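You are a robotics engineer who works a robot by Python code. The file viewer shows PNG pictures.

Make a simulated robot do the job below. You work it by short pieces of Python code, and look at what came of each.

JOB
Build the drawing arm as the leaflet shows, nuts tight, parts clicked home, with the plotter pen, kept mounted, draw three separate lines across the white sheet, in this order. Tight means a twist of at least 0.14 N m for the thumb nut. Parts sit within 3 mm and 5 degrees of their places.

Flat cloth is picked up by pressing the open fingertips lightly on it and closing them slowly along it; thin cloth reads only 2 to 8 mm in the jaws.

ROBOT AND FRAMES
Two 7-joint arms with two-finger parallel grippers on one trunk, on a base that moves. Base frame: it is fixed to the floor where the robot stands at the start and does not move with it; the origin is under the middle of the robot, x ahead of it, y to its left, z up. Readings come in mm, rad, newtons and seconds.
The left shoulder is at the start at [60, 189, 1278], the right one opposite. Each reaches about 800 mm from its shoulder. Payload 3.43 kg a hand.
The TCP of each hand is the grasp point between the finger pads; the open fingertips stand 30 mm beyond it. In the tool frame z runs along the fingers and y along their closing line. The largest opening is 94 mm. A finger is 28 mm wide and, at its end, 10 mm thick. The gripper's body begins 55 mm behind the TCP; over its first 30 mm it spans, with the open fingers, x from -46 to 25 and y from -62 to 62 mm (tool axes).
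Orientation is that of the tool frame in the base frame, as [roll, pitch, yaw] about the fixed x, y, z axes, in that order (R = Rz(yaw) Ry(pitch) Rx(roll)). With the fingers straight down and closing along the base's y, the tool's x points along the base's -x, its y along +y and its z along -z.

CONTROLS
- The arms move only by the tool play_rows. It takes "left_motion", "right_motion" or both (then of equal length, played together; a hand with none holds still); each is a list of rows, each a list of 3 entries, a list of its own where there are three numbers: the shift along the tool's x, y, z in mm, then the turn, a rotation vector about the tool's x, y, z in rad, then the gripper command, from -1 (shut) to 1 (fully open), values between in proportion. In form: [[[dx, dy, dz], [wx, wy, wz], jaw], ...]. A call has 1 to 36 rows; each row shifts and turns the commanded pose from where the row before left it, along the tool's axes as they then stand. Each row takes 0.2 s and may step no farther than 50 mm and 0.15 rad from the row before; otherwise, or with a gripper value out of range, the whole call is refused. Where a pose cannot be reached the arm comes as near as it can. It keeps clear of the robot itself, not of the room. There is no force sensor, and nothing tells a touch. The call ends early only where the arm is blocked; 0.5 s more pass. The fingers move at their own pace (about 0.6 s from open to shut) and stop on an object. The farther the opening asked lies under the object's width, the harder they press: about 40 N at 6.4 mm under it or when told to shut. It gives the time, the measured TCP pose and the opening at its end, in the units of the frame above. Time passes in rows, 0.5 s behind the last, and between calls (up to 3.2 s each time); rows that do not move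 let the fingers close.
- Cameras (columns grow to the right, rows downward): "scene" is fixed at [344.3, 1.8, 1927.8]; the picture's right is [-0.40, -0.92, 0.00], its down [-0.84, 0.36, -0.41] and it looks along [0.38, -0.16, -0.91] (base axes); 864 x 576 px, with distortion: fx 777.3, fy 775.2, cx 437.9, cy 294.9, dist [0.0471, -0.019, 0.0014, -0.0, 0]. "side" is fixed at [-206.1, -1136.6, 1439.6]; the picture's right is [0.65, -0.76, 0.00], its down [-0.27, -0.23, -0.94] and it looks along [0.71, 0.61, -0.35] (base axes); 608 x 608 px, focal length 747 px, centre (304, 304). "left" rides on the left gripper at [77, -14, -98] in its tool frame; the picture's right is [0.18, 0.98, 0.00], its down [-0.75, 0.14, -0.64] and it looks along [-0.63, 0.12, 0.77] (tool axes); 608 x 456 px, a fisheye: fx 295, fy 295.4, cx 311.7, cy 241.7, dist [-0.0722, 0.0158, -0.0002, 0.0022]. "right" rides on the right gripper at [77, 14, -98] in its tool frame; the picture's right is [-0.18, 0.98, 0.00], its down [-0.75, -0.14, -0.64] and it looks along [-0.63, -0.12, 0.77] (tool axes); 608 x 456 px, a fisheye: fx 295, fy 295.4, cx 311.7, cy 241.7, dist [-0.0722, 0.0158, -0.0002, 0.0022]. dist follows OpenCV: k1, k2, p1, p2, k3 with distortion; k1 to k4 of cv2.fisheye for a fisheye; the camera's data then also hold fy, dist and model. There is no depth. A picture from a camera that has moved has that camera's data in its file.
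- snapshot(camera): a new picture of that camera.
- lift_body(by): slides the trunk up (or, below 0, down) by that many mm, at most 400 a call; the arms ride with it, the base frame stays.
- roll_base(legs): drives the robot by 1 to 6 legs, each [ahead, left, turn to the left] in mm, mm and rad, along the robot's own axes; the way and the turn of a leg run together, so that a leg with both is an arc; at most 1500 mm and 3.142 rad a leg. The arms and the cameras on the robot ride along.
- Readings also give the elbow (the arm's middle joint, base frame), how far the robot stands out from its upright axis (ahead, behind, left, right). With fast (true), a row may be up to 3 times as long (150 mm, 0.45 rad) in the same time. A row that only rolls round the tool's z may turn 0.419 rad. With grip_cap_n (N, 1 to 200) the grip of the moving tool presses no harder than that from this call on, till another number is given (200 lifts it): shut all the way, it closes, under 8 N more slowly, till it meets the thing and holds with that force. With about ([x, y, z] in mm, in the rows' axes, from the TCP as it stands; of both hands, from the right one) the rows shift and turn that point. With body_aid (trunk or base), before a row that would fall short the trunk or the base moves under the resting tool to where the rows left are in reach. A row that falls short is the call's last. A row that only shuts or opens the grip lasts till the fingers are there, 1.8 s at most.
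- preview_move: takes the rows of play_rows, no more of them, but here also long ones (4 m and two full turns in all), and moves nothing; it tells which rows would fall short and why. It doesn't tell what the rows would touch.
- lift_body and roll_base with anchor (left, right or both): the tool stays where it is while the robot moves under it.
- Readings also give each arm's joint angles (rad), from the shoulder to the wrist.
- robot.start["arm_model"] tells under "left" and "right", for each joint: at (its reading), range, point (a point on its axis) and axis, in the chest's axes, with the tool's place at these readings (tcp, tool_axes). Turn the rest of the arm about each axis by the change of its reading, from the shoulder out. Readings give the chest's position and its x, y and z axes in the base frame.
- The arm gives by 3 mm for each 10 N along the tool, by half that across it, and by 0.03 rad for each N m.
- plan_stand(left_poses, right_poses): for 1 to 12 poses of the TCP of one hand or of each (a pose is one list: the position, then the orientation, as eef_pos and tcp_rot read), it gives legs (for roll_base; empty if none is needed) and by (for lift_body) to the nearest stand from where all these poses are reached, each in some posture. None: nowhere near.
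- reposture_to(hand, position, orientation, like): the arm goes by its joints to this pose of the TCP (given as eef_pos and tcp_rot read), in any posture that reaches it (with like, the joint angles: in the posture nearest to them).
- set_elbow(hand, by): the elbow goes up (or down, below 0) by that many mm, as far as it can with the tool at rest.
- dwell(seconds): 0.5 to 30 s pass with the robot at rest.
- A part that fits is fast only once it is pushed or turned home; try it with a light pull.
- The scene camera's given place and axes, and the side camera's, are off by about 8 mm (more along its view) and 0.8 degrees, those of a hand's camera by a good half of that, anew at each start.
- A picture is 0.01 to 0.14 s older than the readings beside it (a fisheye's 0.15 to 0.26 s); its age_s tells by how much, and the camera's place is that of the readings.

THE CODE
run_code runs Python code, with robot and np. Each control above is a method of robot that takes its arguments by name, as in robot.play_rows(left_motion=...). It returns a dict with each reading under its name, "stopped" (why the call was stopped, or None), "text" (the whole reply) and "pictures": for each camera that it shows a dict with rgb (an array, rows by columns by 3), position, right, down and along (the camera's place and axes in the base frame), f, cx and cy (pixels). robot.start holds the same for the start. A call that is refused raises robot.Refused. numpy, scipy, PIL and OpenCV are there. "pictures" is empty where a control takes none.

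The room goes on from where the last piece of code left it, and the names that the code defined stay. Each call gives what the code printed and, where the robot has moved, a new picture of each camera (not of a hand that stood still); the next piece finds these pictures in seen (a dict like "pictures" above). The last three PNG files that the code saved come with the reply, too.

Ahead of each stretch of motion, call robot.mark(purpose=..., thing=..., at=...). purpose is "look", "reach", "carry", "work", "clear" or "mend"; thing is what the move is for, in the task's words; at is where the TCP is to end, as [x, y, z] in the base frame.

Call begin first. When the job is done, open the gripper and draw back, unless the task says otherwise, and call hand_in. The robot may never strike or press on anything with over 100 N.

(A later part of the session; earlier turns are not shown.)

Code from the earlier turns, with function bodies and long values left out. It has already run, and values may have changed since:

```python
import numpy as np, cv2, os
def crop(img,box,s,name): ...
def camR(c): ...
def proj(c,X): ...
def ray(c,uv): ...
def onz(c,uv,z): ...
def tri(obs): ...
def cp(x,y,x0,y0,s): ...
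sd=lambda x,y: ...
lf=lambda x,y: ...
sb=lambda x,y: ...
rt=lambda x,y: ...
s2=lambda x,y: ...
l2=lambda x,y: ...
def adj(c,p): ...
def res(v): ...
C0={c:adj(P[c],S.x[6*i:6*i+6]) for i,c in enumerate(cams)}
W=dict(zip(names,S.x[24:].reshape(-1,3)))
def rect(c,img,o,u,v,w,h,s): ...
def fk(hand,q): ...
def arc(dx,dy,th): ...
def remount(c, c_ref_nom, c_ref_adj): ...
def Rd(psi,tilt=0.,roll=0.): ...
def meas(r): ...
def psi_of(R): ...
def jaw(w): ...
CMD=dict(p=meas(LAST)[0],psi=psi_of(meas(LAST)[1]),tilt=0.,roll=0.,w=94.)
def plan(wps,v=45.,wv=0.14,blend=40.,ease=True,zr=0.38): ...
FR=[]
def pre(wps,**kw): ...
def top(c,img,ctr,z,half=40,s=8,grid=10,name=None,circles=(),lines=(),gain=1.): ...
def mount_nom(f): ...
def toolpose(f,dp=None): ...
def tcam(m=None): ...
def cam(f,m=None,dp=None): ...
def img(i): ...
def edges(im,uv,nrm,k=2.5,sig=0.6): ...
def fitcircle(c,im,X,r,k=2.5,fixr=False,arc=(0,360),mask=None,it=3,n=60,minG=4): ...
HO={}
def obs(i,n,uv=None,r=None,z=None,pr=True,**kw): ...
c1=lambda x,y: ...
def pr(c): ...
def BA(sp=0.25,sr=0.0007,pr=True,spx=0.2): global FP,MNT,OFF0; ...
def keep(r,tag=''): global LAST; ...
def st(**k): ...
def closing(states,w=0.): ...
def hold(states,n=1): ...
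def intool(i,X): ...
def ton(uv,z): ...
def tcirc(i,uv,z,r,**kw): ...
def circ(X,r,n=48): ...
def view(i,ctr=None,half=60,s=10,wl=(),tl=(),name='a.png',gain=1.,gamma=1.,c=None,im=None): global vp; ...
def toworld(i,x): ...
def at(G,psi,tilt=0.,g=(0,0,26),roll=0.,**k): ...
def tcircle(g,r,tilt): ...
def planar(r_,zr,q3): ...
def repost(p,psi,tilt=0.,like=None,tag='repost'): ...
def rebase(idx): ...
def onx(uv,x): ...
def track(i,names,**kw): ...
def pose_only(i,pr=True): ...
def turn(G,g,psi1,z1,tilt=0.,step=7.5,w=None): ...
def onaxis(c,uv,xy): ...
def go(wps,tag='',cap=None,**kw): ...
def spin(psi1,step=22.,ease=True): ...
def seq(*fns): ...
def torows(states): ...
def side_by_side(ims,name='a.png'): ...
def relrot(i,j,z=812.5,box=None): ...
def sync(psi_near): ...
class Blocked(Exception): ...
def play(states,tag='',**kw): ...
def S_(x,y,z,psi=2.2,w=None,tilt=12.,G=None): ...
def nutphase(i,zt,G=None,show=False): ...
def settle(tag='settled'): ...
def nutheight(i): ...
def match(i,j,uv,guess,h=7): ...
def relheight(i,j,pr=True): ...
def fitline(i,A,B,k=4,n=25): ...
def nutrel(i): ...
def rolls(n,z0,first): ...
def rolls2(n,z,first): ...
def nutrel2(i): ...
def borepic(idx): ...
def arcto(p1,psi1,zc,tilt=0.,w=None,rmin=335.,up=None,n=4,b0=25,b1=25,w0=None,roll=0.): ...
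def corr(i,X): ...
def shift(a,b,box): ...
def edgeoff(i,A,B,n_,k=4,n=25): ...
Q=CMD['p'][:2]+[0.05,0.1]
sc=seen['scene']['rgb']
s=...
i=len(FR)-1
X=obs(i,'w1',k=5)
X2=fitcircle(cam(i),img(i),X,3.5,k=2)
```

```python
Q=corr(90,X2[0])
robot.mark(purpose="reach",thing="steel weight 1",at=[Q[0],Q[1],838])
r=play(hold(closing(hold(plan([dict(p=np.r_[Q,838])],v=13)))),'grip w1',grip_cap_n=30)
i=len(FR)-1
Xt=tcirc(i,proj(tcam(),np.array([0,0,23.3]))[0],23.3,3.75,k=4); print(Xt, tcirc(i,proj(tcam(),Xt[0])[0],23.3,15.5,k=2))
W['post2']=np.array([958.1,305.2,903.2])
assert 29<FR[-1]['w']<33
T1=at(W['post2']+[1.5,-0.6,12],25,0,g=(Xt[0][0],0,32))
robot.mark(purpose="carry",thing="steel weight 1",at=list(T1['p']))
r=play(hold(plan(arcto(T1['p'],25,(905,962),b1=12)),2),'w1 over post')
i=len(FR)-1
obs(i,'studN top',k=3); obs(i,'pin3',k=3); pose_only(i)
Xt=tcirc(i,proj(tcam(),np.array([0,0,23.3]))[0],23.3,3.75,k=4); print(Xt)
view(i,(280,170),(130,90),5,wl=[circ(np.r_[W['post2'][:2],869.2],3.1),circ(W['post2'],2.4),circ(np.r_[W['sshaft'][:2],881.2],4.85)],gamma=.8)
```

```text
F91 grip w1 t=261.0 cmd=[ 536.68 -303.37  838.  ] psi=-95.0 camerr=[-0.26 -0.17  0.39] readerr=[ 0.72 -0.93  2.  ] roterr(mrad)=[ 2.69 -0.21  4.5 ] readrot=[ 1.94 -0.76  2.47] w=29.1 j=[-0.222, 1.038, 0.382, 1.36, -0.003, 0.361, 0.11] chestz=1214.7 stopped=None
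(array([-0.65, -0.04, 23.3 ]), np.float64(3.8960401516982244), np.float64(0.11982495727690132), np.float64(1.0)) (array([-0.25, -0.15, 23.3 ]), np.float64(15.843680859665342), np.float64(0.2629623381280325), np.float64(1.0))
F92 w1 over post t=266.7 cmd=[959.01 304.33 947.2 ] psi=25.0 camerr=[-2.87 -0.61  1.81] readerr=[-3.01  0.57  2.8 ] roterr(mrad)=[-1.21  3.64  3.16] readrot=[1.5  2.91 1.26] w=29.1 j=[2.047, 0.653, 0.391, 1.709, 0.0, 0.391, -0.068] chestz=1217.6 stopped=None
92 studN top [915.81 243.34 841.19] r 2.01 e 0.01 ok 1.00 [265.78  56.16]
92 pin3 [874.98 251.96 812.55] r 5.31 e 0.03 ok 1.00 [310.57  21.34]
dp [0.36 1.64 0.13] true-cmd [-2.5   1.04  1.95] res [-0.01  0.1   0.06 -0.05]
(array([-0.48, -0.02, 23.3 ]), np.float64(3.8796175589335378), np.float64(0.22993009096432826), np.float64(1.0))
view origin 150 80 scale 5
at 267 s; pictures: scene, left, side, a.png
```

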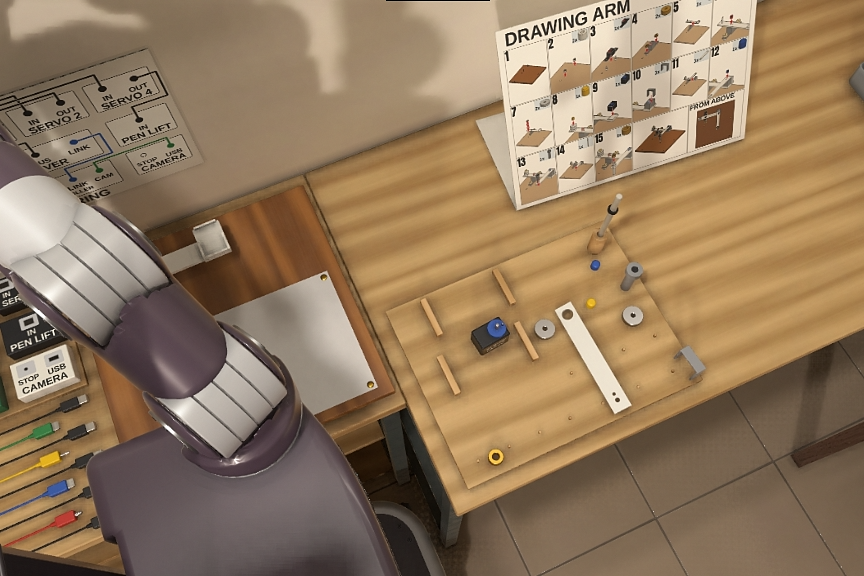

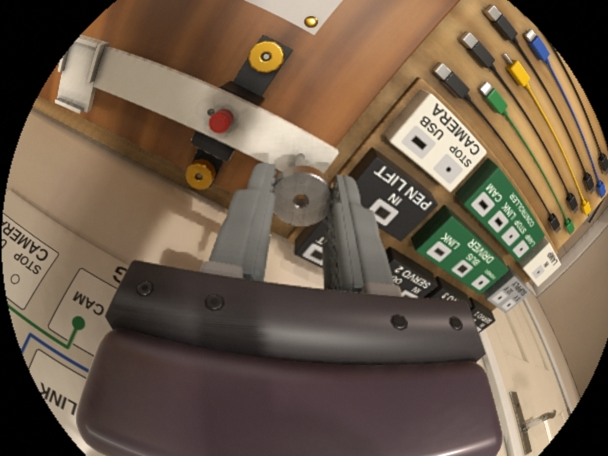

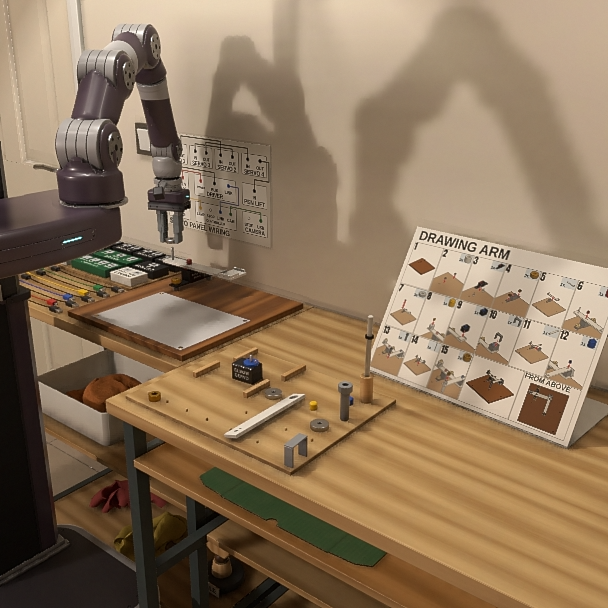

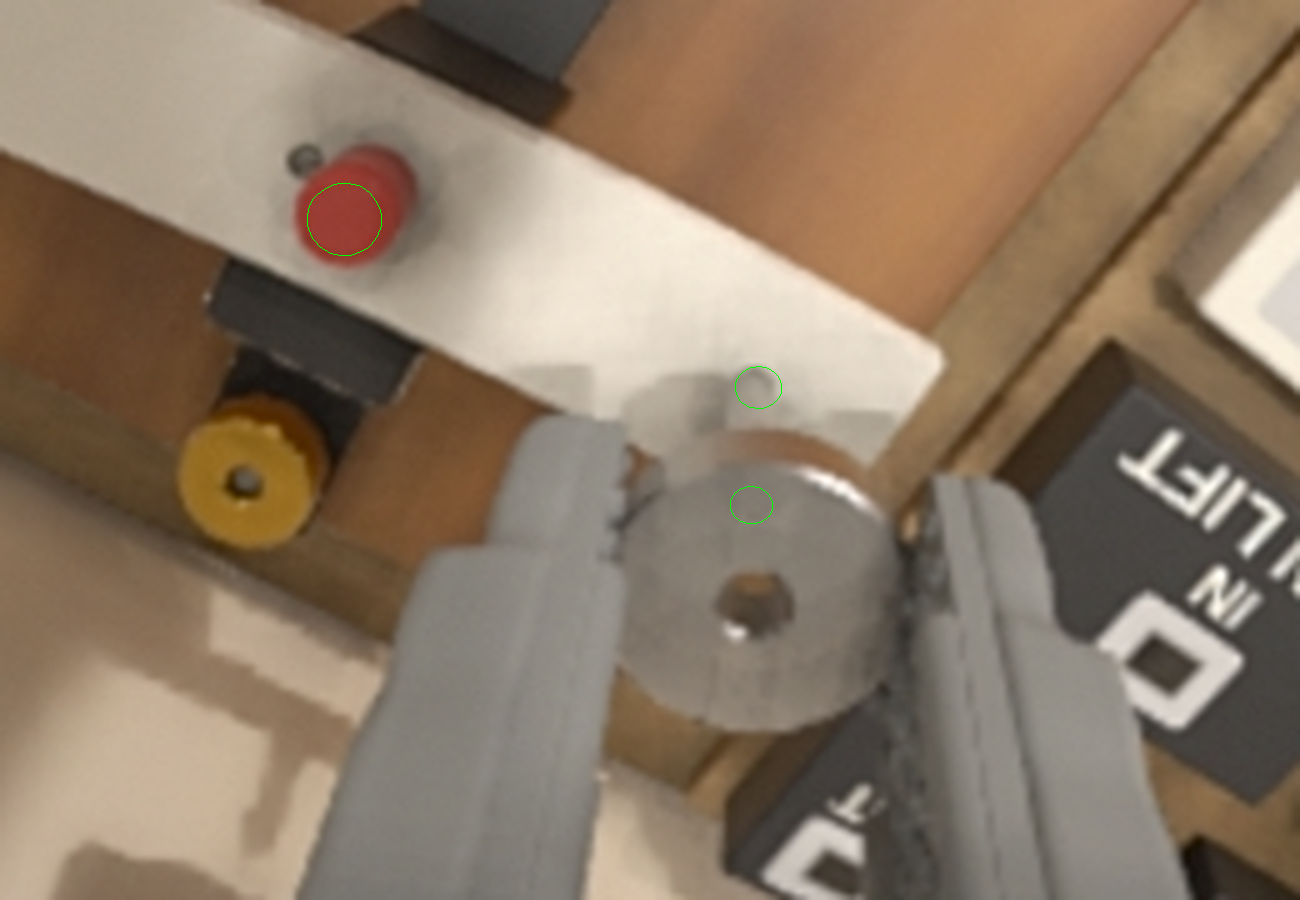

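```python
def uaangle(i,az0=-86.2,segs=((-70,-45),(25,60),(65,105))):
    "azimuth of the upper arm from its near top/bottom and far top edges"
    S0=W['sshaft'][:2]; u=np.array([np.cos(np.radians(az0)),np.sin(np.radians(az0))]); n=np.array([-u[1],u[0]]); out=[]
    for a,b in segs:
        o=[]
        for sg,z in ((-1,863.2),(1,869.2)):
            A=np.r_[S0+a*u+sg*16*n,z]; B=np.r_[S0+b*u+sg*16*n,z]
            o.append(edgeoff(i,A,B,np.r_[n,0],k=3))
        out.append([(a+b)/2]+o)
    return np.array(out)
print(uaangle(92,segs=((-70,-45),(-35,-20),(25,60),(65,105))))
print(np.linalg.norm((W['post']-W['ua hole'])[:2]))
obs(92,'studF top',k=2)
print(intool(92,W['post2']))
X=fitcircle(cam(92),img(92),np.r_[W['post2'][:2],869.2],3.1,k=2,arc=(130,280),minG=1); print(X)
```

```text
[[-57.5   -0.18   0.  ]
 [-27.5   -0.17   0.09]
 [ 42.5   -0.09   0.09]
 [ 85.     0.     0.1 ]]
57.98824082888321
92 studF top [1029.11  249.69  841.3 ] r 2.72 e 0.16 ok 1.00 [199.44 176.61]
[-1.54 -0.86 45.94]
(array([958.21, 304.36, 869.2 ]), np.float64(2.817375190698376), np.float64(0.06665977485610892), np.float64(1.0))
at 267 s; pictures: none, as the robot has not moved
```

```python
W['post2']=np.array([958.35,304.45,903.3])
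def aim(i,g,X):
    "command xy that brings the tool point g over X"
    return FR[i]['cmd']['p'][:2]+(np.array(X)[:2]-toworld(i,g)[:2])
gw=np.array([-0.4,-0.05,32]); Q=aim(92,gw,W['post2']); print(Q,Q-CMD['p'][:2])
robot.mark(purpose="carry",thing="steel weight 1",at=[Q[0],Q[1],901])
s=np.array([st(p=np.r_[Q,z]) for z in (944,939,935,932,929,926)])
r=play(hold(s,2),'w1 on post')
i=len(FR)-1
obs(i,'studN top',k=3); obs(i,'pin3',k=3); pose_only(i); print(intool(i,W['post2']))
view(i,(303,195),(45,45),10,gamma=.8)
```

```text
[960.59 303.32] [ 1.58 -1.01]
F93 w1 on post t=268.5 cmd=[960.59 303.32 926.  ] psi=25.0 camerr=[-1.61  0.47  0.28] readerr=[-2.29 -0.92  2.1 ] roterr(mrad)=[-1.94  3.67  2.31] readrot=[1.5  2.91 3.26] w=29.1 j=[2.042, 0.716, 0.407, 1.669, 0.0, 0.354, -0.063] chestz=1217.6 stopped=None
93 studN top [916.87 244.35 841.19] r 2.07 e 0.02 ok 1.00 [263.47  56.55]
93 pin3 [875.93 253.07 812.55] r 5.29 e 0.01 ok 1.00 [313.53  18.04]
dp [-0.63  0.63 -0.03] true-cmd [-2.23  1.1   0.25] res [ 0.06  0.05 -0.03 -0.07]
[-0.11  0.03 22.95]
view origin 258 150 scale 10
at 269 s; pictures: scene, left, side, a.png
```

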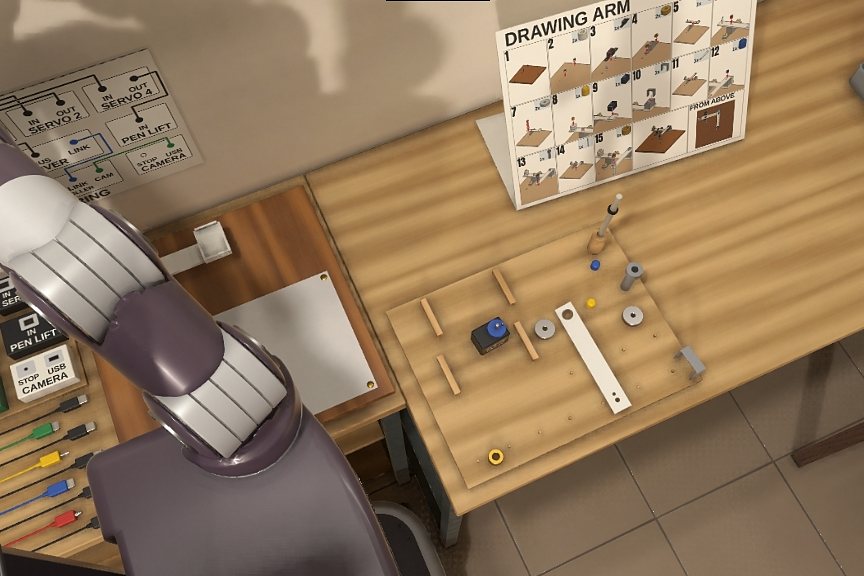

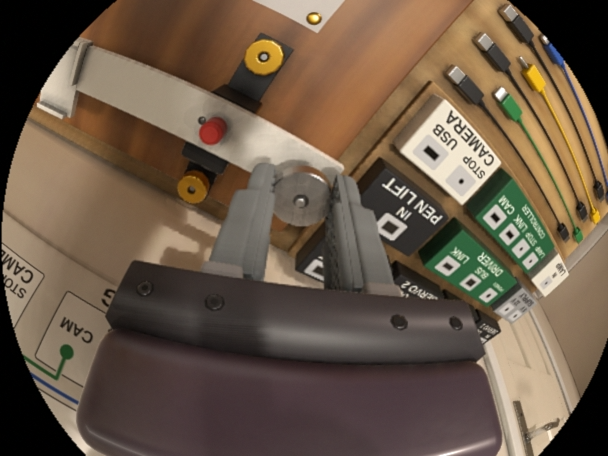

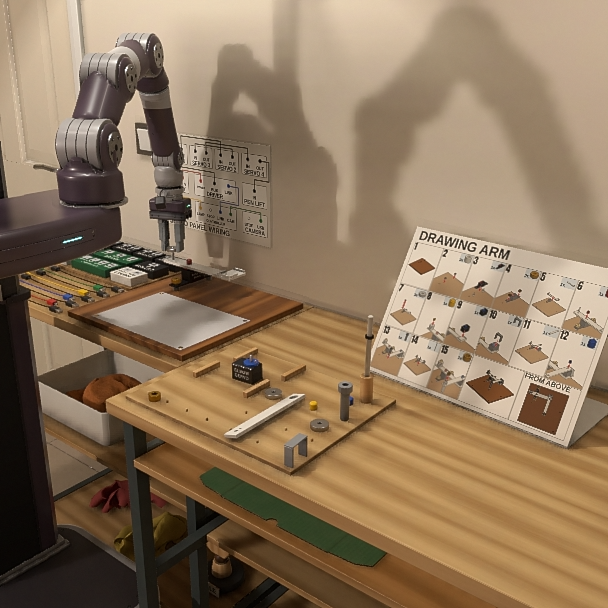

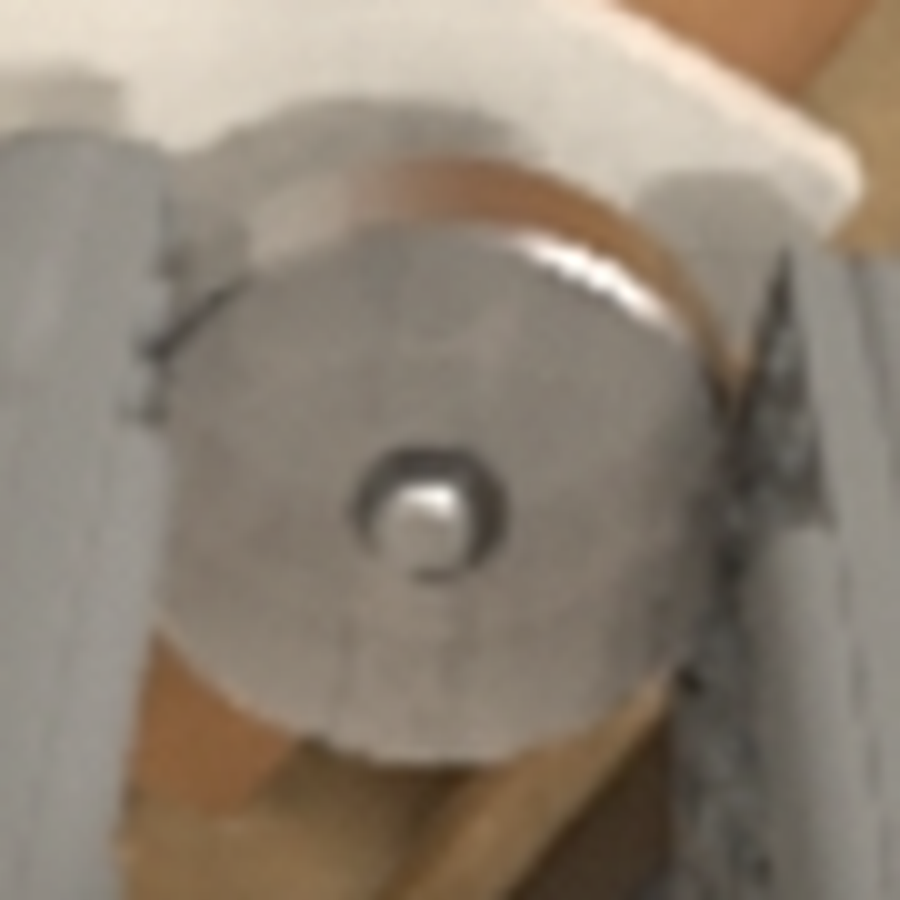

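```python
s=np.array([st(p=np.r_[Q,z]) for z in (921,913,906,902,899.5,897.5)])
r=play(hold(s,2),'w1 seated')
i=len(FR)-1
obs(i,'studN top',k=3); obs(i,'pin3',k=3); pose_only(i); print(intool(i,W['post2']))
zs=toolpose(FR[i])[0][2]
r=play(hold(np.array([st(p=np.r_[Q,z]) for z in (zs-1,zs+1)]),3),'w1 pull')
i=len(FR)-1
obs(i,'studN top',k=3); obs(i,'pin3',k=3); pose_only(i); print(intool(i,W['post2']))
side_by_side([view(j,(303,200),(40,50),8,gamma=.8,name=None) for j in (i-1,i)])
```

```text
F94 w1 seated t=270.2 cmd=[960.59 303.32 897.5 ] psi=25.0 camerr=[-2.2  -0.6   5.17] readerr=[-1.99  0.98  4.4 ] roterr(mrad)=[-2.53  3.38  0.54] readrot=[1.93 2.   1.26] w=29.1 j=[2.042, 0.782, 0.421, 1.625, 0.0, 0.316, -0.063] chestz=1217.2 stopped=None
94 studN top [915.92 243.85 841.19] r 2.08 e 0.02 ok 1.00 [258.12  58.84]
94 pin3 [874.87 252.61 812.55] r 5.31 e 0.02 ok 1.00 [315.11  15.01]
dp [ 0.35  1.1  -0.21] true-cmd [-1.85  0.5   4.97] res [ 0.1   0.05 -0.09 -0.04]
[ 0.09  0.73 -0.84]
F95 w1 pull t=271.3 cmd=[960.59 303.32 903.47] psi=25.0 camerr=[-1.59  1.42  0.72] readerr=[-0.29  0.58  0.93] roterr(mrad)=[-3.3   2.61  1.94] readrot=[1.5  2.91 3.26] w=29.1 j=[2.044, 0.773, 0.421, 1.63, 0.002, 0.318, -0.066] chestz=1217.3 stopped=None
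95 studN top [916.12 245.43 841.19] r 2.03 e 0.02 ok 1.00 [258.65  57.64]
95 pin3 [875.21 254.08 812.55] r 5.28 e 0.02 ok 1.00 [315.    14.49]
dp [ 0.09 -0.39  0.1 ] true-cmd [-1.5   1.03  0.82] res [-0.    0.03 -0.01 -0.05]
[0.62 0.41 0.98]
view origin 263 150 scale 8
view origin 263 150 scale 8
at 271 s; pictures: scene, left, side, a.png
```

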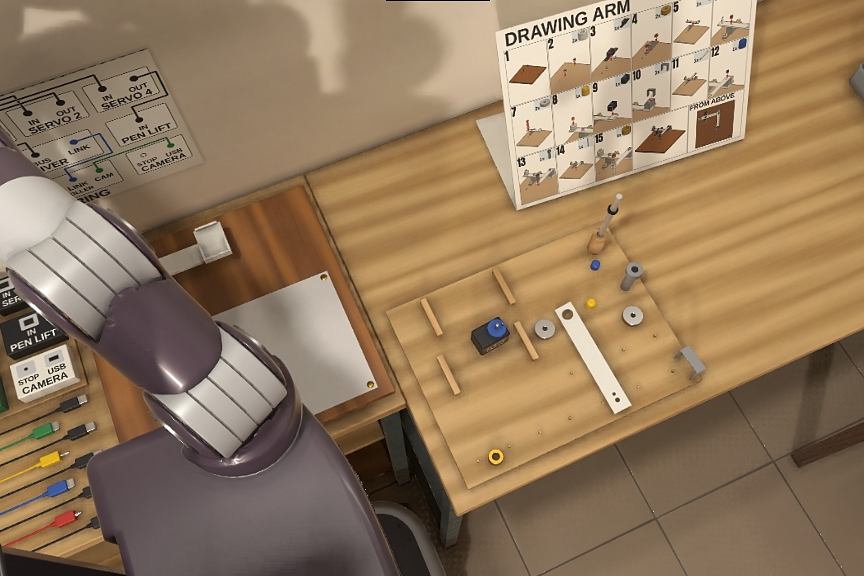

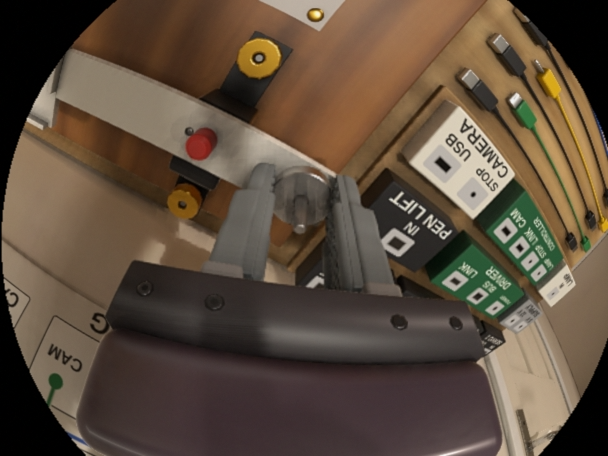

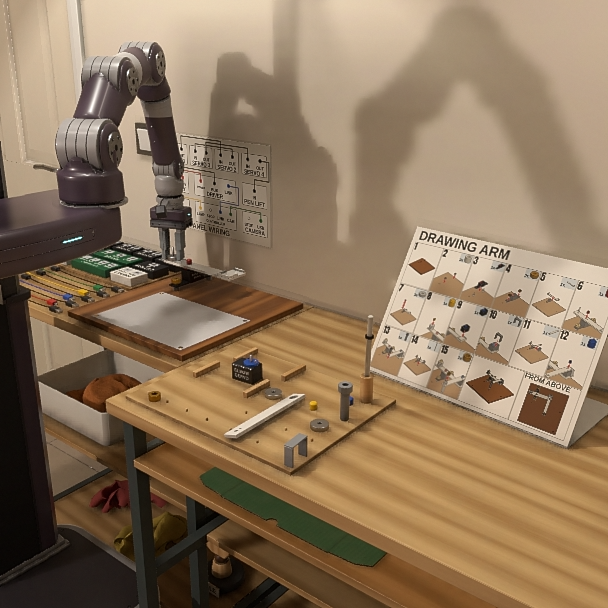

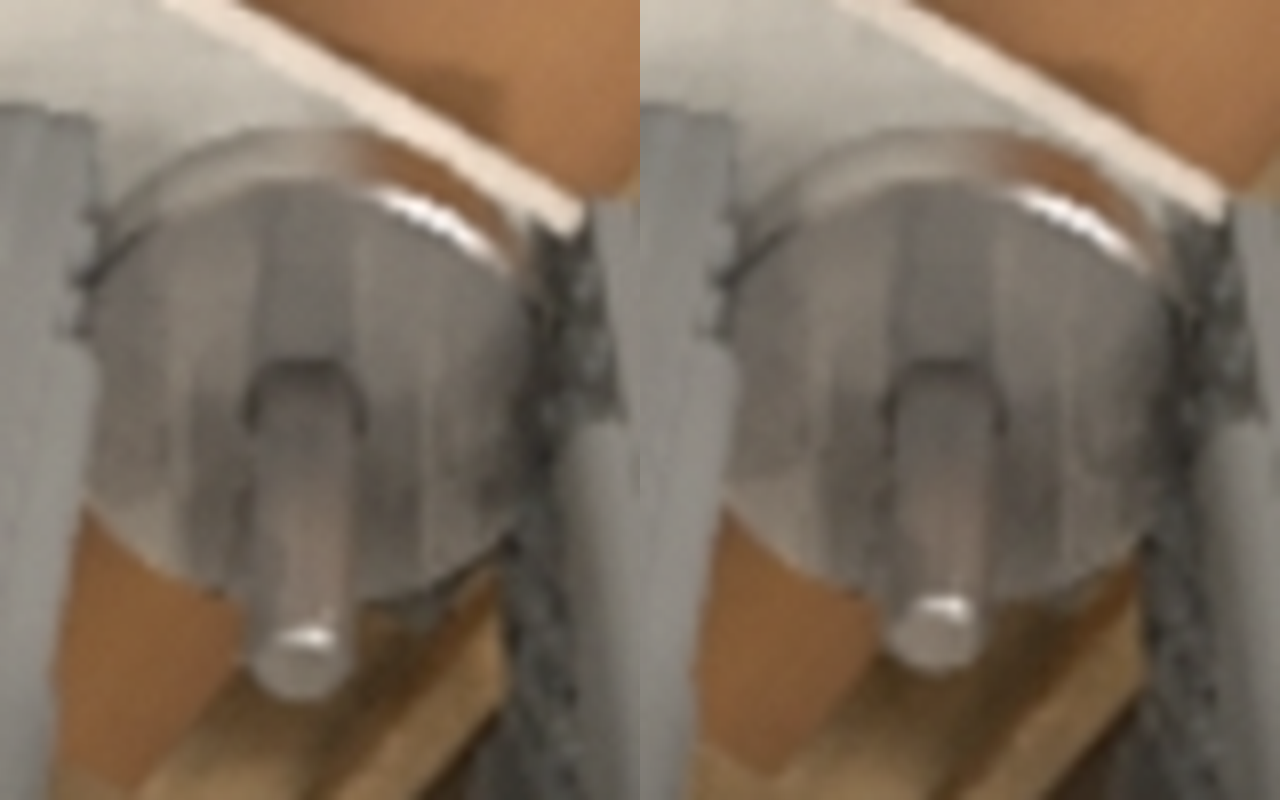

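```python
robot.mark(purpose="carry",thing="steel weight 1",at=[Q[0],Q[1],901])
r=play(hold(np.array([st(p=np.r_[Q,901.0])])),'w1 down')
robot.mark(purpose="reach",thing="steel weight 2",at=[673.5,-311,864])
s=seq(lambda:np.array([st(w=43),st(w=43)]),lambda:hold(plan(arcto([673.6,-311,864],-87,(955,915),w=43)),2))
r=play(s,'over w2')
i=len(FR)-1
X=obs(i,'w2',k=5); X2=fitcircle(cam(i),img(i),X,3.7,k=2); print(X2, intool(i,X))
view(i,X,(110,90),5,wl=[circ(X,15.6),circ(X2[0],X2[1])])
```

```text
F96 w1 down t=271.8 cmd=[960.59 303.32 901.  ] psi=25.0 camerr=[-1.48  0.65  1.07] readerr=[-1.19  1.38  1.4 ] roterr(mrad)=[-1.81  3.86  3.4 ] readrot=[1.5  2.91 3.26] w=29.1 j=[2.044, 0.778, 0.422, 1.628, 0.0, 0.314, -0.065] chestz=1217.3 stopped=None
F97 over w2 t=277.6 cmd=[ 673.6 -311.   864. ] psi=-87.0 camerr=[-1.84 -0.03 -0.41] readerr=[ 0.1 -1.3 -0.2] roterr(mrad)=[4.61 3.52 3.98] readrot=[3.85 2.81 3.85] w=43.0 j=[0.098, 0.969, 0.398, 1.374, 0.005, 0.405, -0.075] chestz=1216.8 stopped=None
97 w2 [ 673.75 -309.23  814.67] r 15.44 e 0.22 ok 1.00 [306.32 174.56]
(array([ 673.72, -309.28,  814.67]), np.float64(3.865964370211686), np.float64(0.11933213806608406), np.float64(1.0)) [ 1.45  2.25 48.92]
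view origin 196 84 scale 5
at 278 s; pictures: scene, left, side, a.png
```

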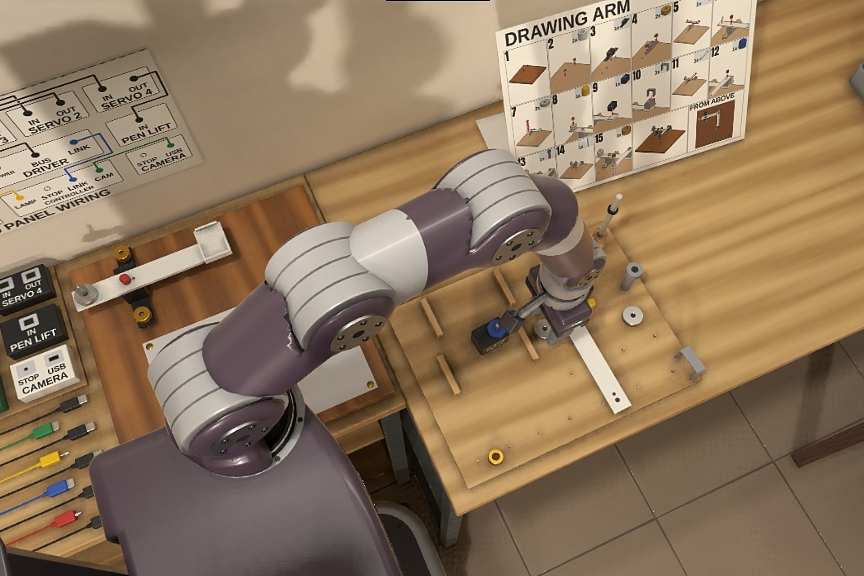

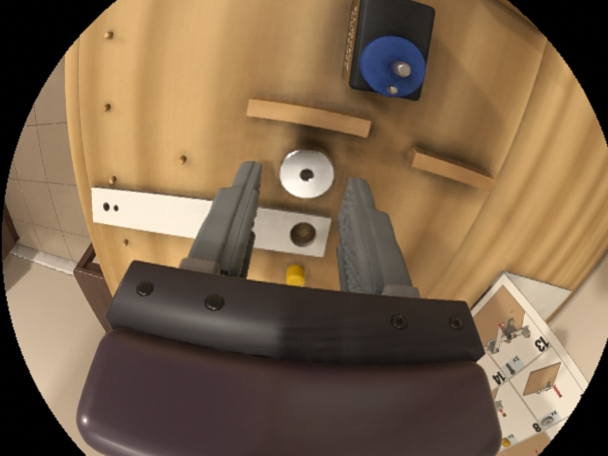

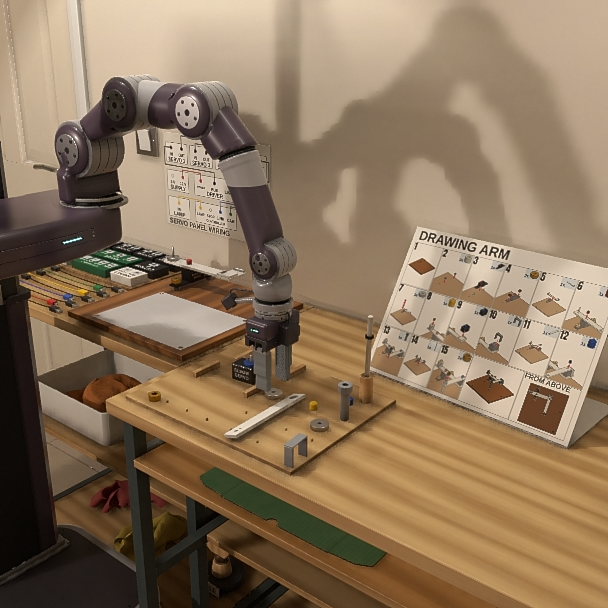

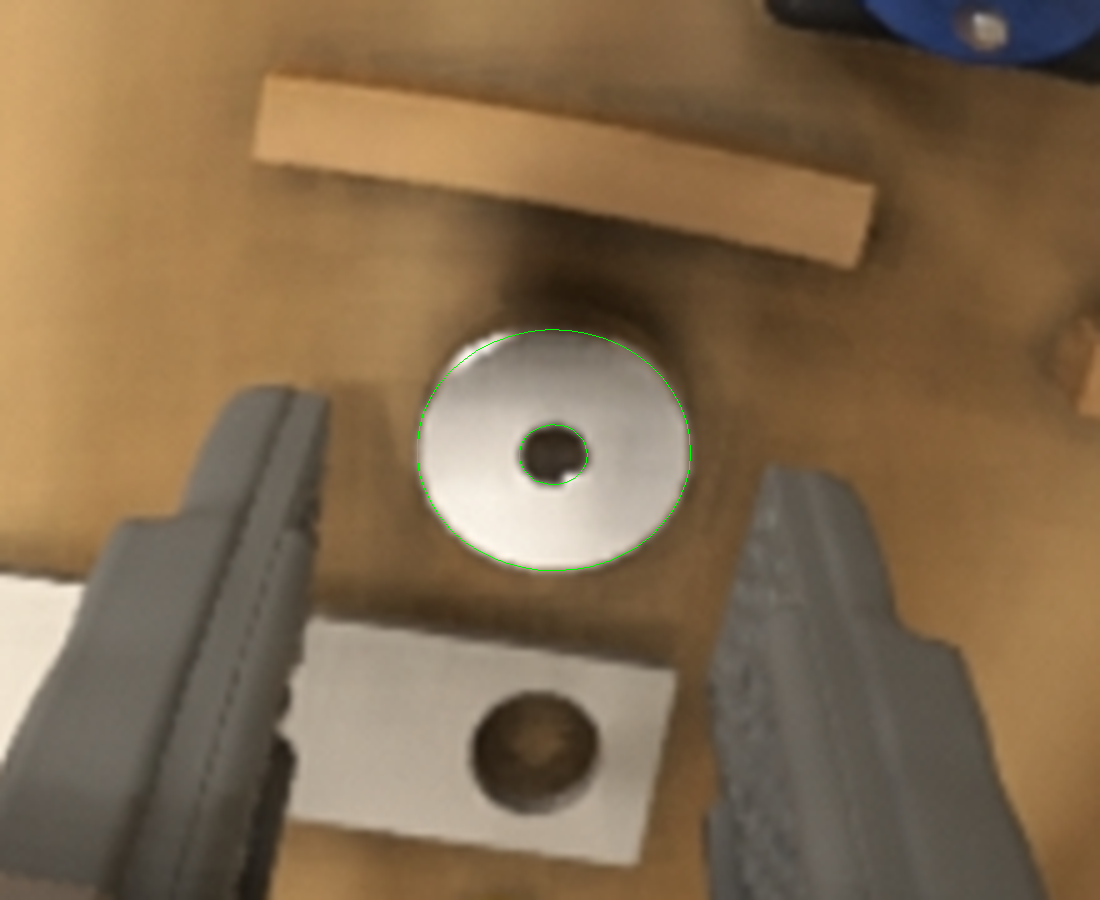

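```python
def postfrom(i,az0=-86.2):
    a=uaangle(i,az0,segs=((-35,-20),(25,60),(65,105))); sl=np.polyfit(a[:,0],a[:,1:].mean(1),1); az=az0+np.degrees(sl[0])
    u=np.array([np.cos(np.radians(az)),np.sin(np.radians(az))]); n=np.array([-u[1],u[0]])
    print('ua az %.2f off %.2f'%(az,sl[1]),a[:,1:].ravel())
    return az,np.r_[W['sshaft'][:2]-58*u+sl[1]*n,903.3]
obs(96,'studN top',k=3,pr=False); obs(96,'pin3',k=3,pr=False); pose_only(96); AZ,W['post2']=postfrom(96); print(W['post2'])
Q=corr(97,X2[0])
robot.mark(purpose="reach",thing="steel weight 2",at=[Q[0],Q[1],838])
r=play(hold(closing(hold(plan([dict(p=np.r_[Q,837.8])],v=13)))),'grip w2',grip_cap_n=30)
i=len(FR)-1
Xt=tcirc(i,proj(tcam(),np.array([0,0,23.8]))[0],23.8,3.75,k=4); print(Xt)
assert 28<FR[-1]['w']<33
T1=at(W['post2']+[2.0,-0.9,10],25,0,g=(Xt[0][0],0,32.5))
robot.mark(purpose="carry",thing="steel weight 2",at=list(T1['p']))
r=play(hold(plan(arcto(T1['p'],25,(912,960),b1=12)),2),'w2 over post')
i=len(FR)-1
obs(i,'studN top',k=3); obs(i,'pin3',k=3); pose_only(i); AZ,W['post2']=postfrom(i,AZ); print(W['post2'])
Xt=tcirc(i,proj(tcam(),np.array([0,0,23.8]))[0],23.8,3.75,k=4); print(Xt, intool(i,W['post2']))
view(i,(280,170),(130,90),5,wl=[circ(np.r_[W['post2'][:2],877.5],3.1),circ(np.r_[W['post2'][:2],877.5],15.3),circ(W['post2'],2.4)],gamma=.8)
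```

```text
dp [-0.33  0.12  0.6 ] true-cmd [-1.8   0.78  1.67] res [-0.11  0.1   0.14 -0.12]
ua az -86.91 off -0.16 [ 0.41  0.31 -1.19 -1.12  0.3  -2.13]
[959.01 304.53 903.3 ]
F98 grip w2 t=279.8 cmd=[ 675.56 -309.25  837.8 ] psi=-87.0 camerr=[-0.76  0.28  1.82] readerr=[ 0.84 -0.05 -0.3 ] roterr(mrad)=[2.37 0.16 2.85] readrot=[ 2.03 -0.48  3.84] w=30.1 j=[0.103, 1.037, 0.407, 1.33, -0.003, 0.368, -0.075] chestz=1216.8 stopped=None
(array([-2.83,  0.  , 23.8 ]), np.float64(3.9583145119286156), np.float64(0.06480672194276849), np.float64(1.0))
F99 w2 over post t=284.9 cmd=[958.45 302.43 945.8 ] psi=25.0 camerr=[-1.48  0.68  1.87] readerr=[-1.15  1.87  0.8 ] roterr(mrad)=[-3.24 -0.21 -0.04] readrot=[-2.83 -2.42  0.26] w=30.1 j=[2.047, 0.651, 0.424, 1.682, 0.009, 0.38, -0.077] chestz=1220.0 stopped=None
99 studN top [916.02 243.35 841.19] r 2.02 e 0.01 ok 1.00 [267.01  55.8 ]
99 pin3 [876.   252.23 812.55] r 4.32 e 0.23 ok 1.00 [311.66  21.64]
dp [-0.16  1.62  0.88] true-cmd [-1.64  2.31  2.75] res [-0.09  0.47  0.18 -0.51]
ua az -87.57 off 0.38 [ 0.35  1.03 -0.44  0.28 -0.93 -0.3 ]
[960.22 304.58 903.3 ]
(array([-2.5 ,  0.11, 23.8 ]), np.float64(3.6874553924994786), np.float64(0.14077745967657795), np.float64(1.0)) [-3.1  -1.45 45.25]
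view origin 150 80 scale 5
at 285 s; pictures: scene, left, side, a.png
```

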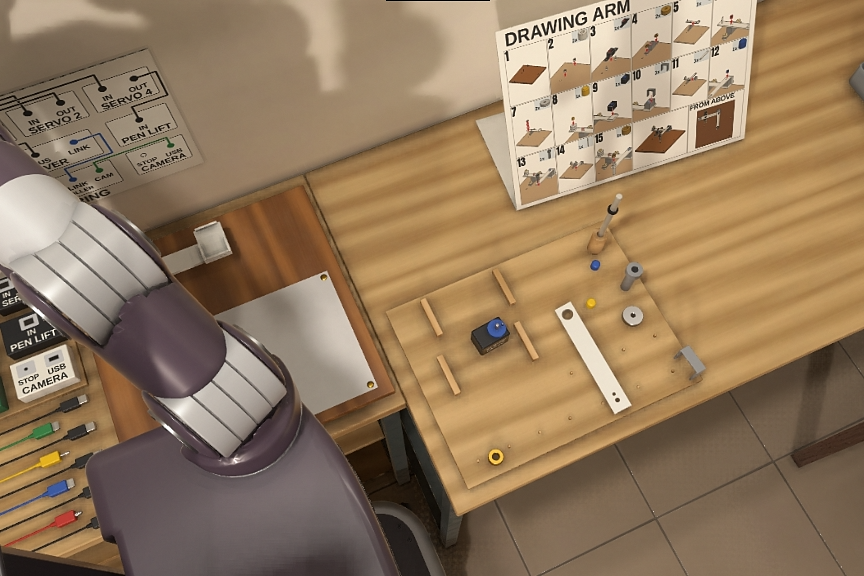

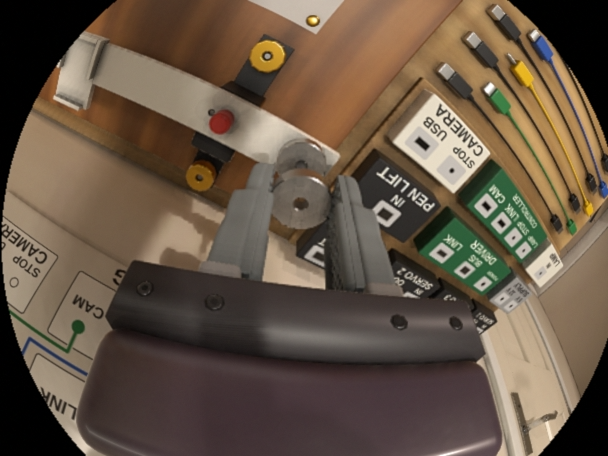

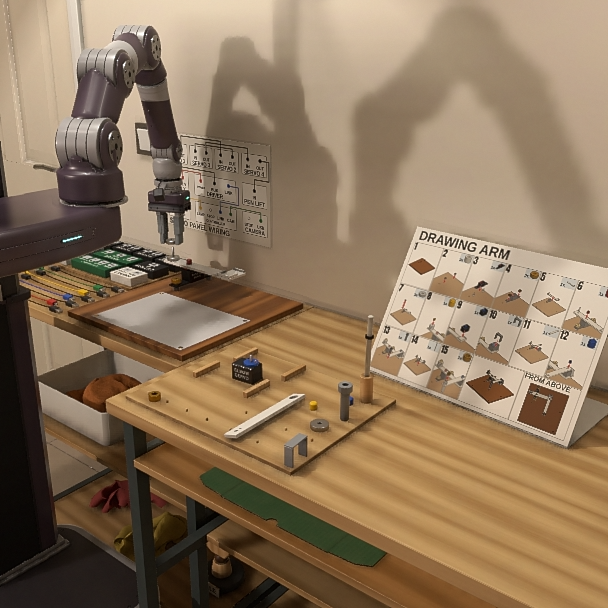

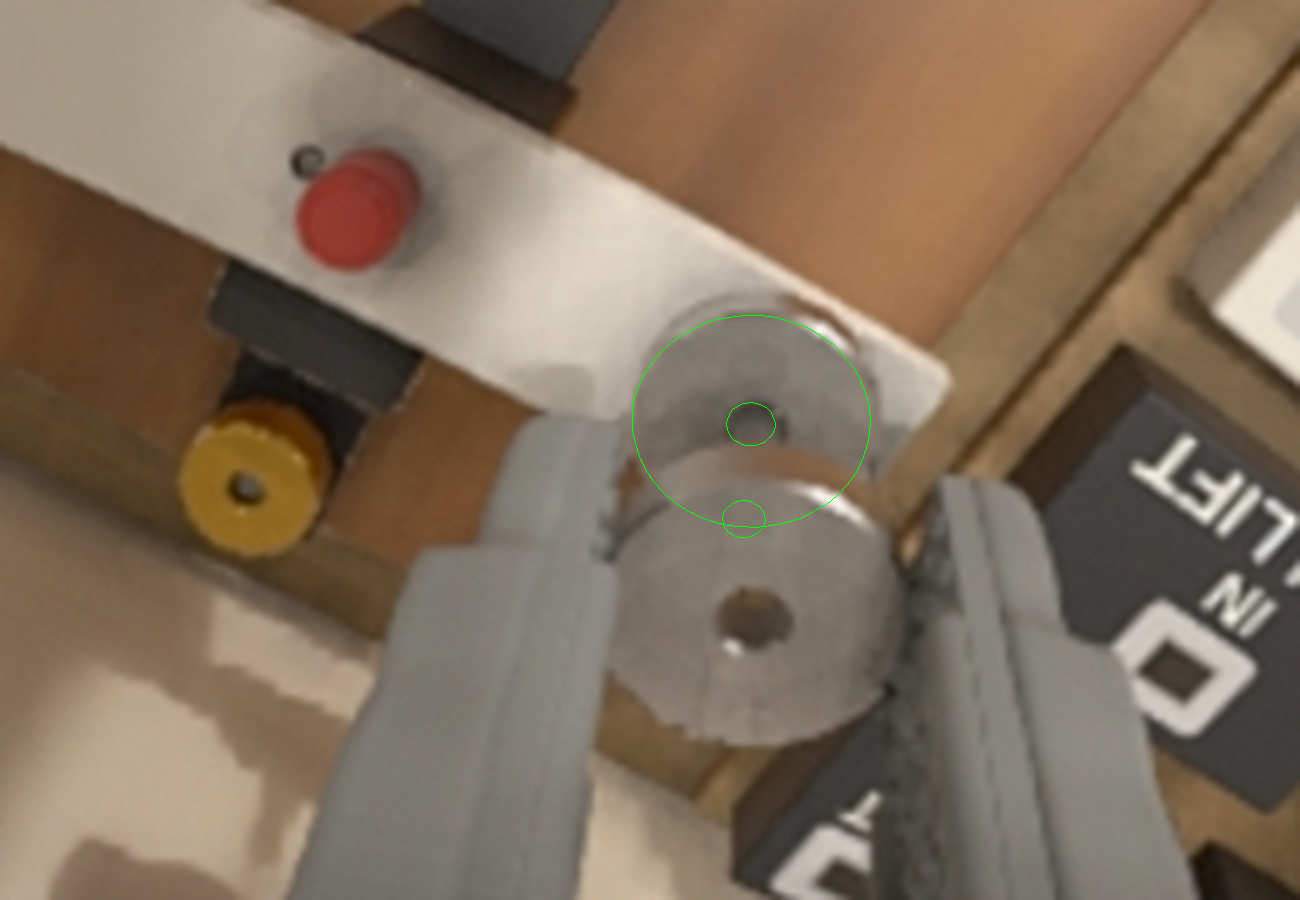

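```python
def boardpose(i,names=('studN top','pin3'),pr=True):
    FR[i].pop('dp',None)
    for k in [k for k in HO if k[0]==i]: HO.pop(k)
    obs(i,names[0],k=4,pr=False); obs(i,names[0],uv=HO[i,names[0]],k=2,pr=False); pose_only(i,False)
    for it in range(2):
        for n in names: obs(i,n,k=2.5 if it==0 else 1.5,pr=pr and it==1,r={'pin3':5.3,'pin2':5.3,'pin1':5.3,'pin4':5.3}.get(n))
        pose_only(i,pr and it==1)
boardpose(99); AZ,W['post2']=postfrom(99,-87.2); print(W['post2'],intool(99,W['post2']))
print(fitcircle(cam(99),img(99),np.r_[W['post2'][:2],877.5],15.4,k=2,arc=(120,290),minG=2))
print(tcirc(99,proj(tcam(),np.array([-2.6,0,23.8]))[0],23.8,15.6,k=2,arc=(-50,230)),tcirc(98,proj(tcam(),np.array([-2.6,0,23.8]))[0],23.8,15.6,k=2))
view(99,(303,180),(50,50),9,wl=[circ(np.r_[W['post2'][:2],877.5],3.7),circ(np.r_[W['post2'][:2],877.5],15.4),circ(W['post2'],2.4)],gamma=.8)
```

```text
99 studN top [916.33 244.97 841.19] r 2.02 e 0.01 ok 1.00 [267.01  55.79]
99 pin3 [875.14 253.66 812.55] r 5.34 e 0.09 ok 1.00 [312.45  20.37]
dp [ 0.34  1.56 -0.38] true-cmd [-1.14  2.25  1.48] res [ 0.14 -0.05 -0.12  0.1 ]
ua az -87.59 off 0.44 [ 0.43  0.84 -0.09  0.38 -0.37  0.1 ]
[960.31 304.59 903.3 ] [-2.72 -1.22 43.99]
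(array([960.01, 304.99, 877.5 ]), np.float64(16.264897913639228), np.float64(0.2508320088890525), np.float64(1.0))
(array([-3.16,  0.02, 23.8 ]), np.float64(15.535648219158686), np.float64(0.1681888158148123), np.float64(1.0)) (array([-3.05, -0.01, 23.8 ]), np.float64(15.571786450968357), np.float64(0.14322593957194607), np.float64(1.0))
view origin 253 130 scale 9
at 285 s; pictures: a.png
```

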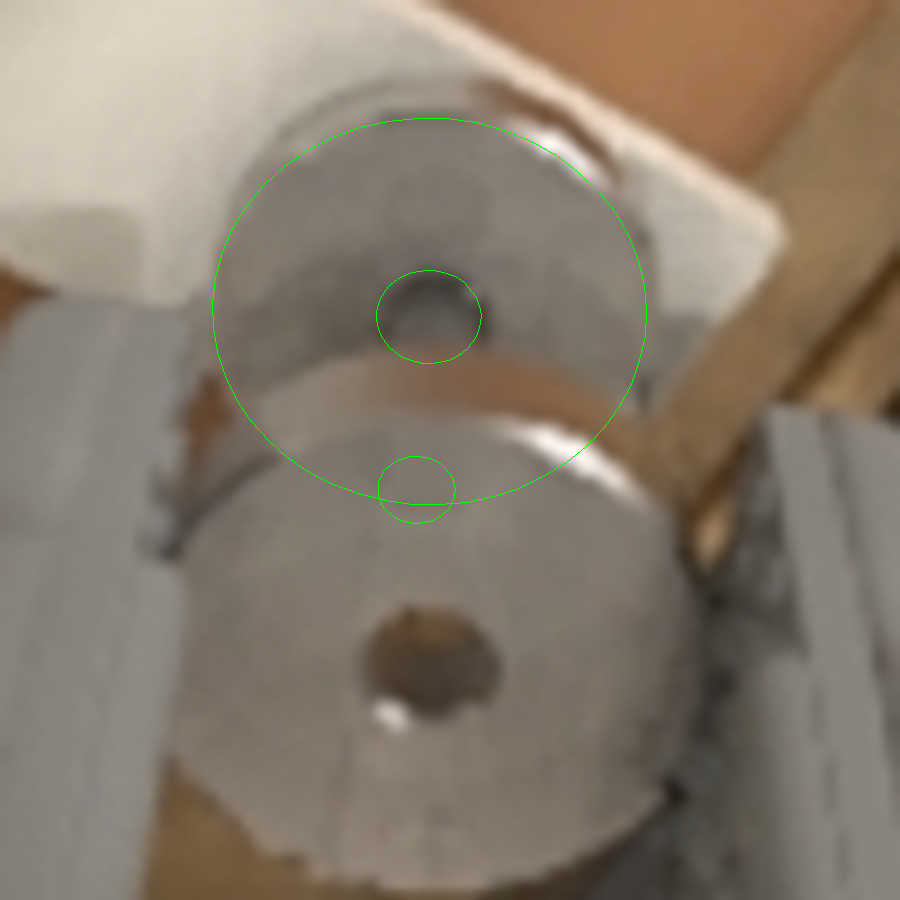

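```python
W['post2']=np.array([960.15,304.75,903.3])
gw=np.array([-3.0,0,33]); Q=aim(99,gw,W['post2']); print(Q,Q-CMD['p'][:2])
robot.mark(purpose="carry",thing="steel weight 2",at=[Q[0],Q[1],910])
s=np.array([st(p=np.r_[Q,z]) for z in (943,939,935.5,932.5,929.5)])
r=play(hold(s,2),'w2 on post')
i=len(FR)-1
boardpose(i); print(intool(i,W['post2']))
view(i,(303,195),(45,45),10,gamma=.8)
```

```text
[958.56 301.34] [ 0.11 -1.1 ]
F100 w2 on post t=286.4 cmd=[958.56 301.34 929.5 ] psi=25.0 camerr=[-2.01  1.04  0.94] readerr=[-2.06  2.36  1.3 ] roterr(mrad)=[-3.79 -0.2   0.21] readrot=[-1.93 -2.    0.26] w=30.1 j=[2.046, 0.688, 0.438, 1.663, 0.007, 0.349, -0.073] chestz=1219.9 stopped=None
100 studN top [916.22 245.03 841.19] r 2.09 e 0.01 ok 1.00 [264.9   59.72]
100 pin3 [875.31 253.66 812.55] r 5.28 e 0.00 ok 1.00 [313.67  21.31]
dp [-0.35  0.54  0.1 ] true-cmd [-2.36  1.58  1.04] res [-0.01  0.04  0.04 -0.04]
[-4.39  0.09 27.23]
view origin 258 150 scale 10
at 286 s; pictures: scene, left, side, a.png
```

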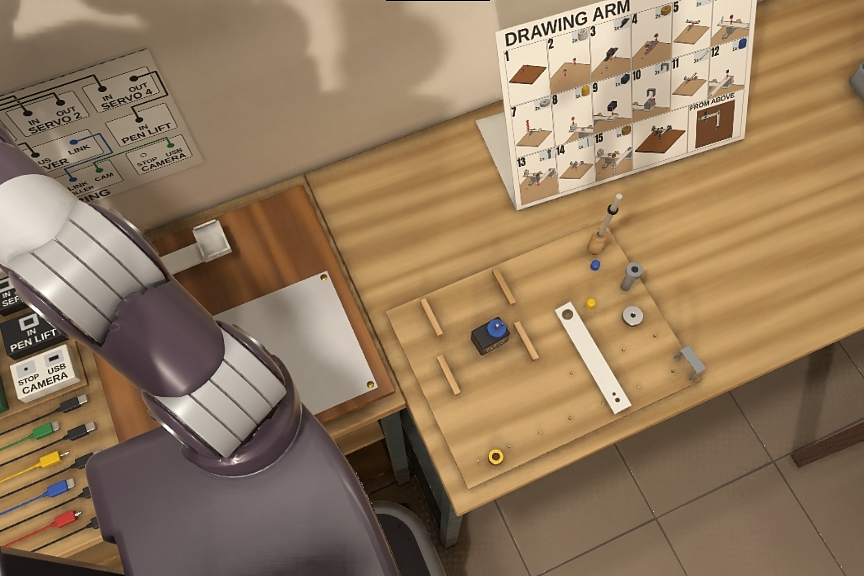

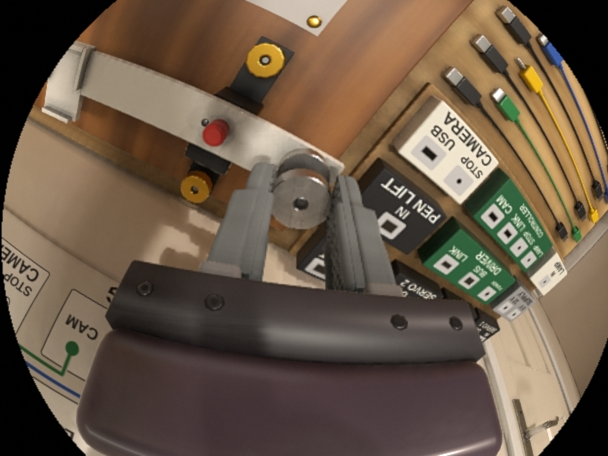

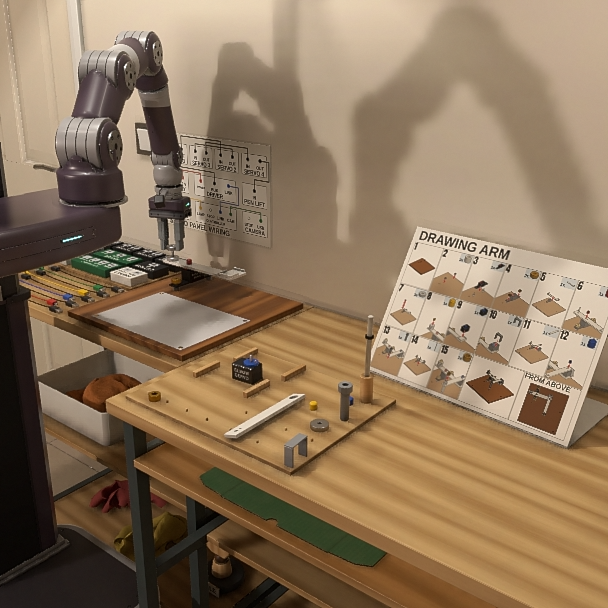

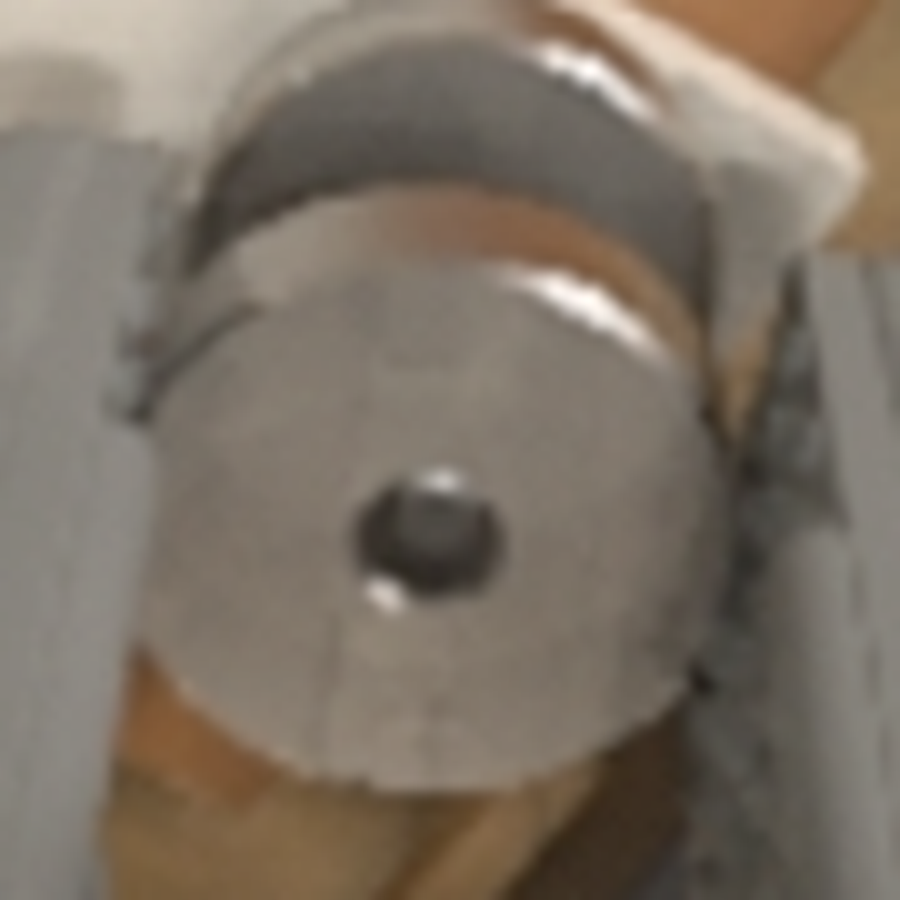

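```python
Q=Q+[0.5,0.2]
s=np.array([st(p=np.r_[Q,z]) for z in (925,918,912.5,909.5,908)])
r=play(hold(s,2),'w2 seated')
i=len(FR)-1
boardpose(i); AZ,W['post2']=postfrom(i,AZ); print(intool(i,W['post2']))
for tl in (0,4,6):
    T1=at([642,-445.3,814.7],-70,tl,g=(0,0,24)); print(tl,T1['p'])
    pre(arcto(T1['p']+[0,0,26],-70,(955,925),tilt=tl,w=43)+[dict(p=T1['p'])])
```

```text
F101 w2 seated t=287.9 cmd=[959.06 301.54 908.  ] psi=25.0 camerr=[-2.12  1.39  2.82] readerr=[-1.36  1.96  4.1 ] roterr(mrad)=[-3.51 -1.27  0.61] readrot=[-1.08 -3.81  0.26] w=30.1 j=[2.044, 0.742, 0.45, 1.628, 0.007, 0.318, -0.073] chestz=1220.0 stopped=None
101 studN top [916.24 245.01 841.19] r 2.07 e 0.01 ok 1.00 [260.92  59.66]
101 pin3 [875.25 253.67 812.55] r 5.31 e 0.01 ok 1.00 [315.25  17.37]
dp [ 0.69  0.21 -0.04] true-cmd [-1.43  1.61  2.78] res [ 0.03  0.03 -0.04 -0.01]
ua az -87.69 off 0.23 [ 0.14  0.41  0.    0.33 -0.08  0.26]
[-2.92  0.25  7.48]
0 [ 642.  -445.3  838.7]
24 rows
every row is in reach
4 [ 641.43 -443.73  838.64]
24 rows
every row is in reach
6 [ 641.14 -442.94  838.57]
24 rows
every row is in reach
at 288 s; pictures: scene, left, side
```

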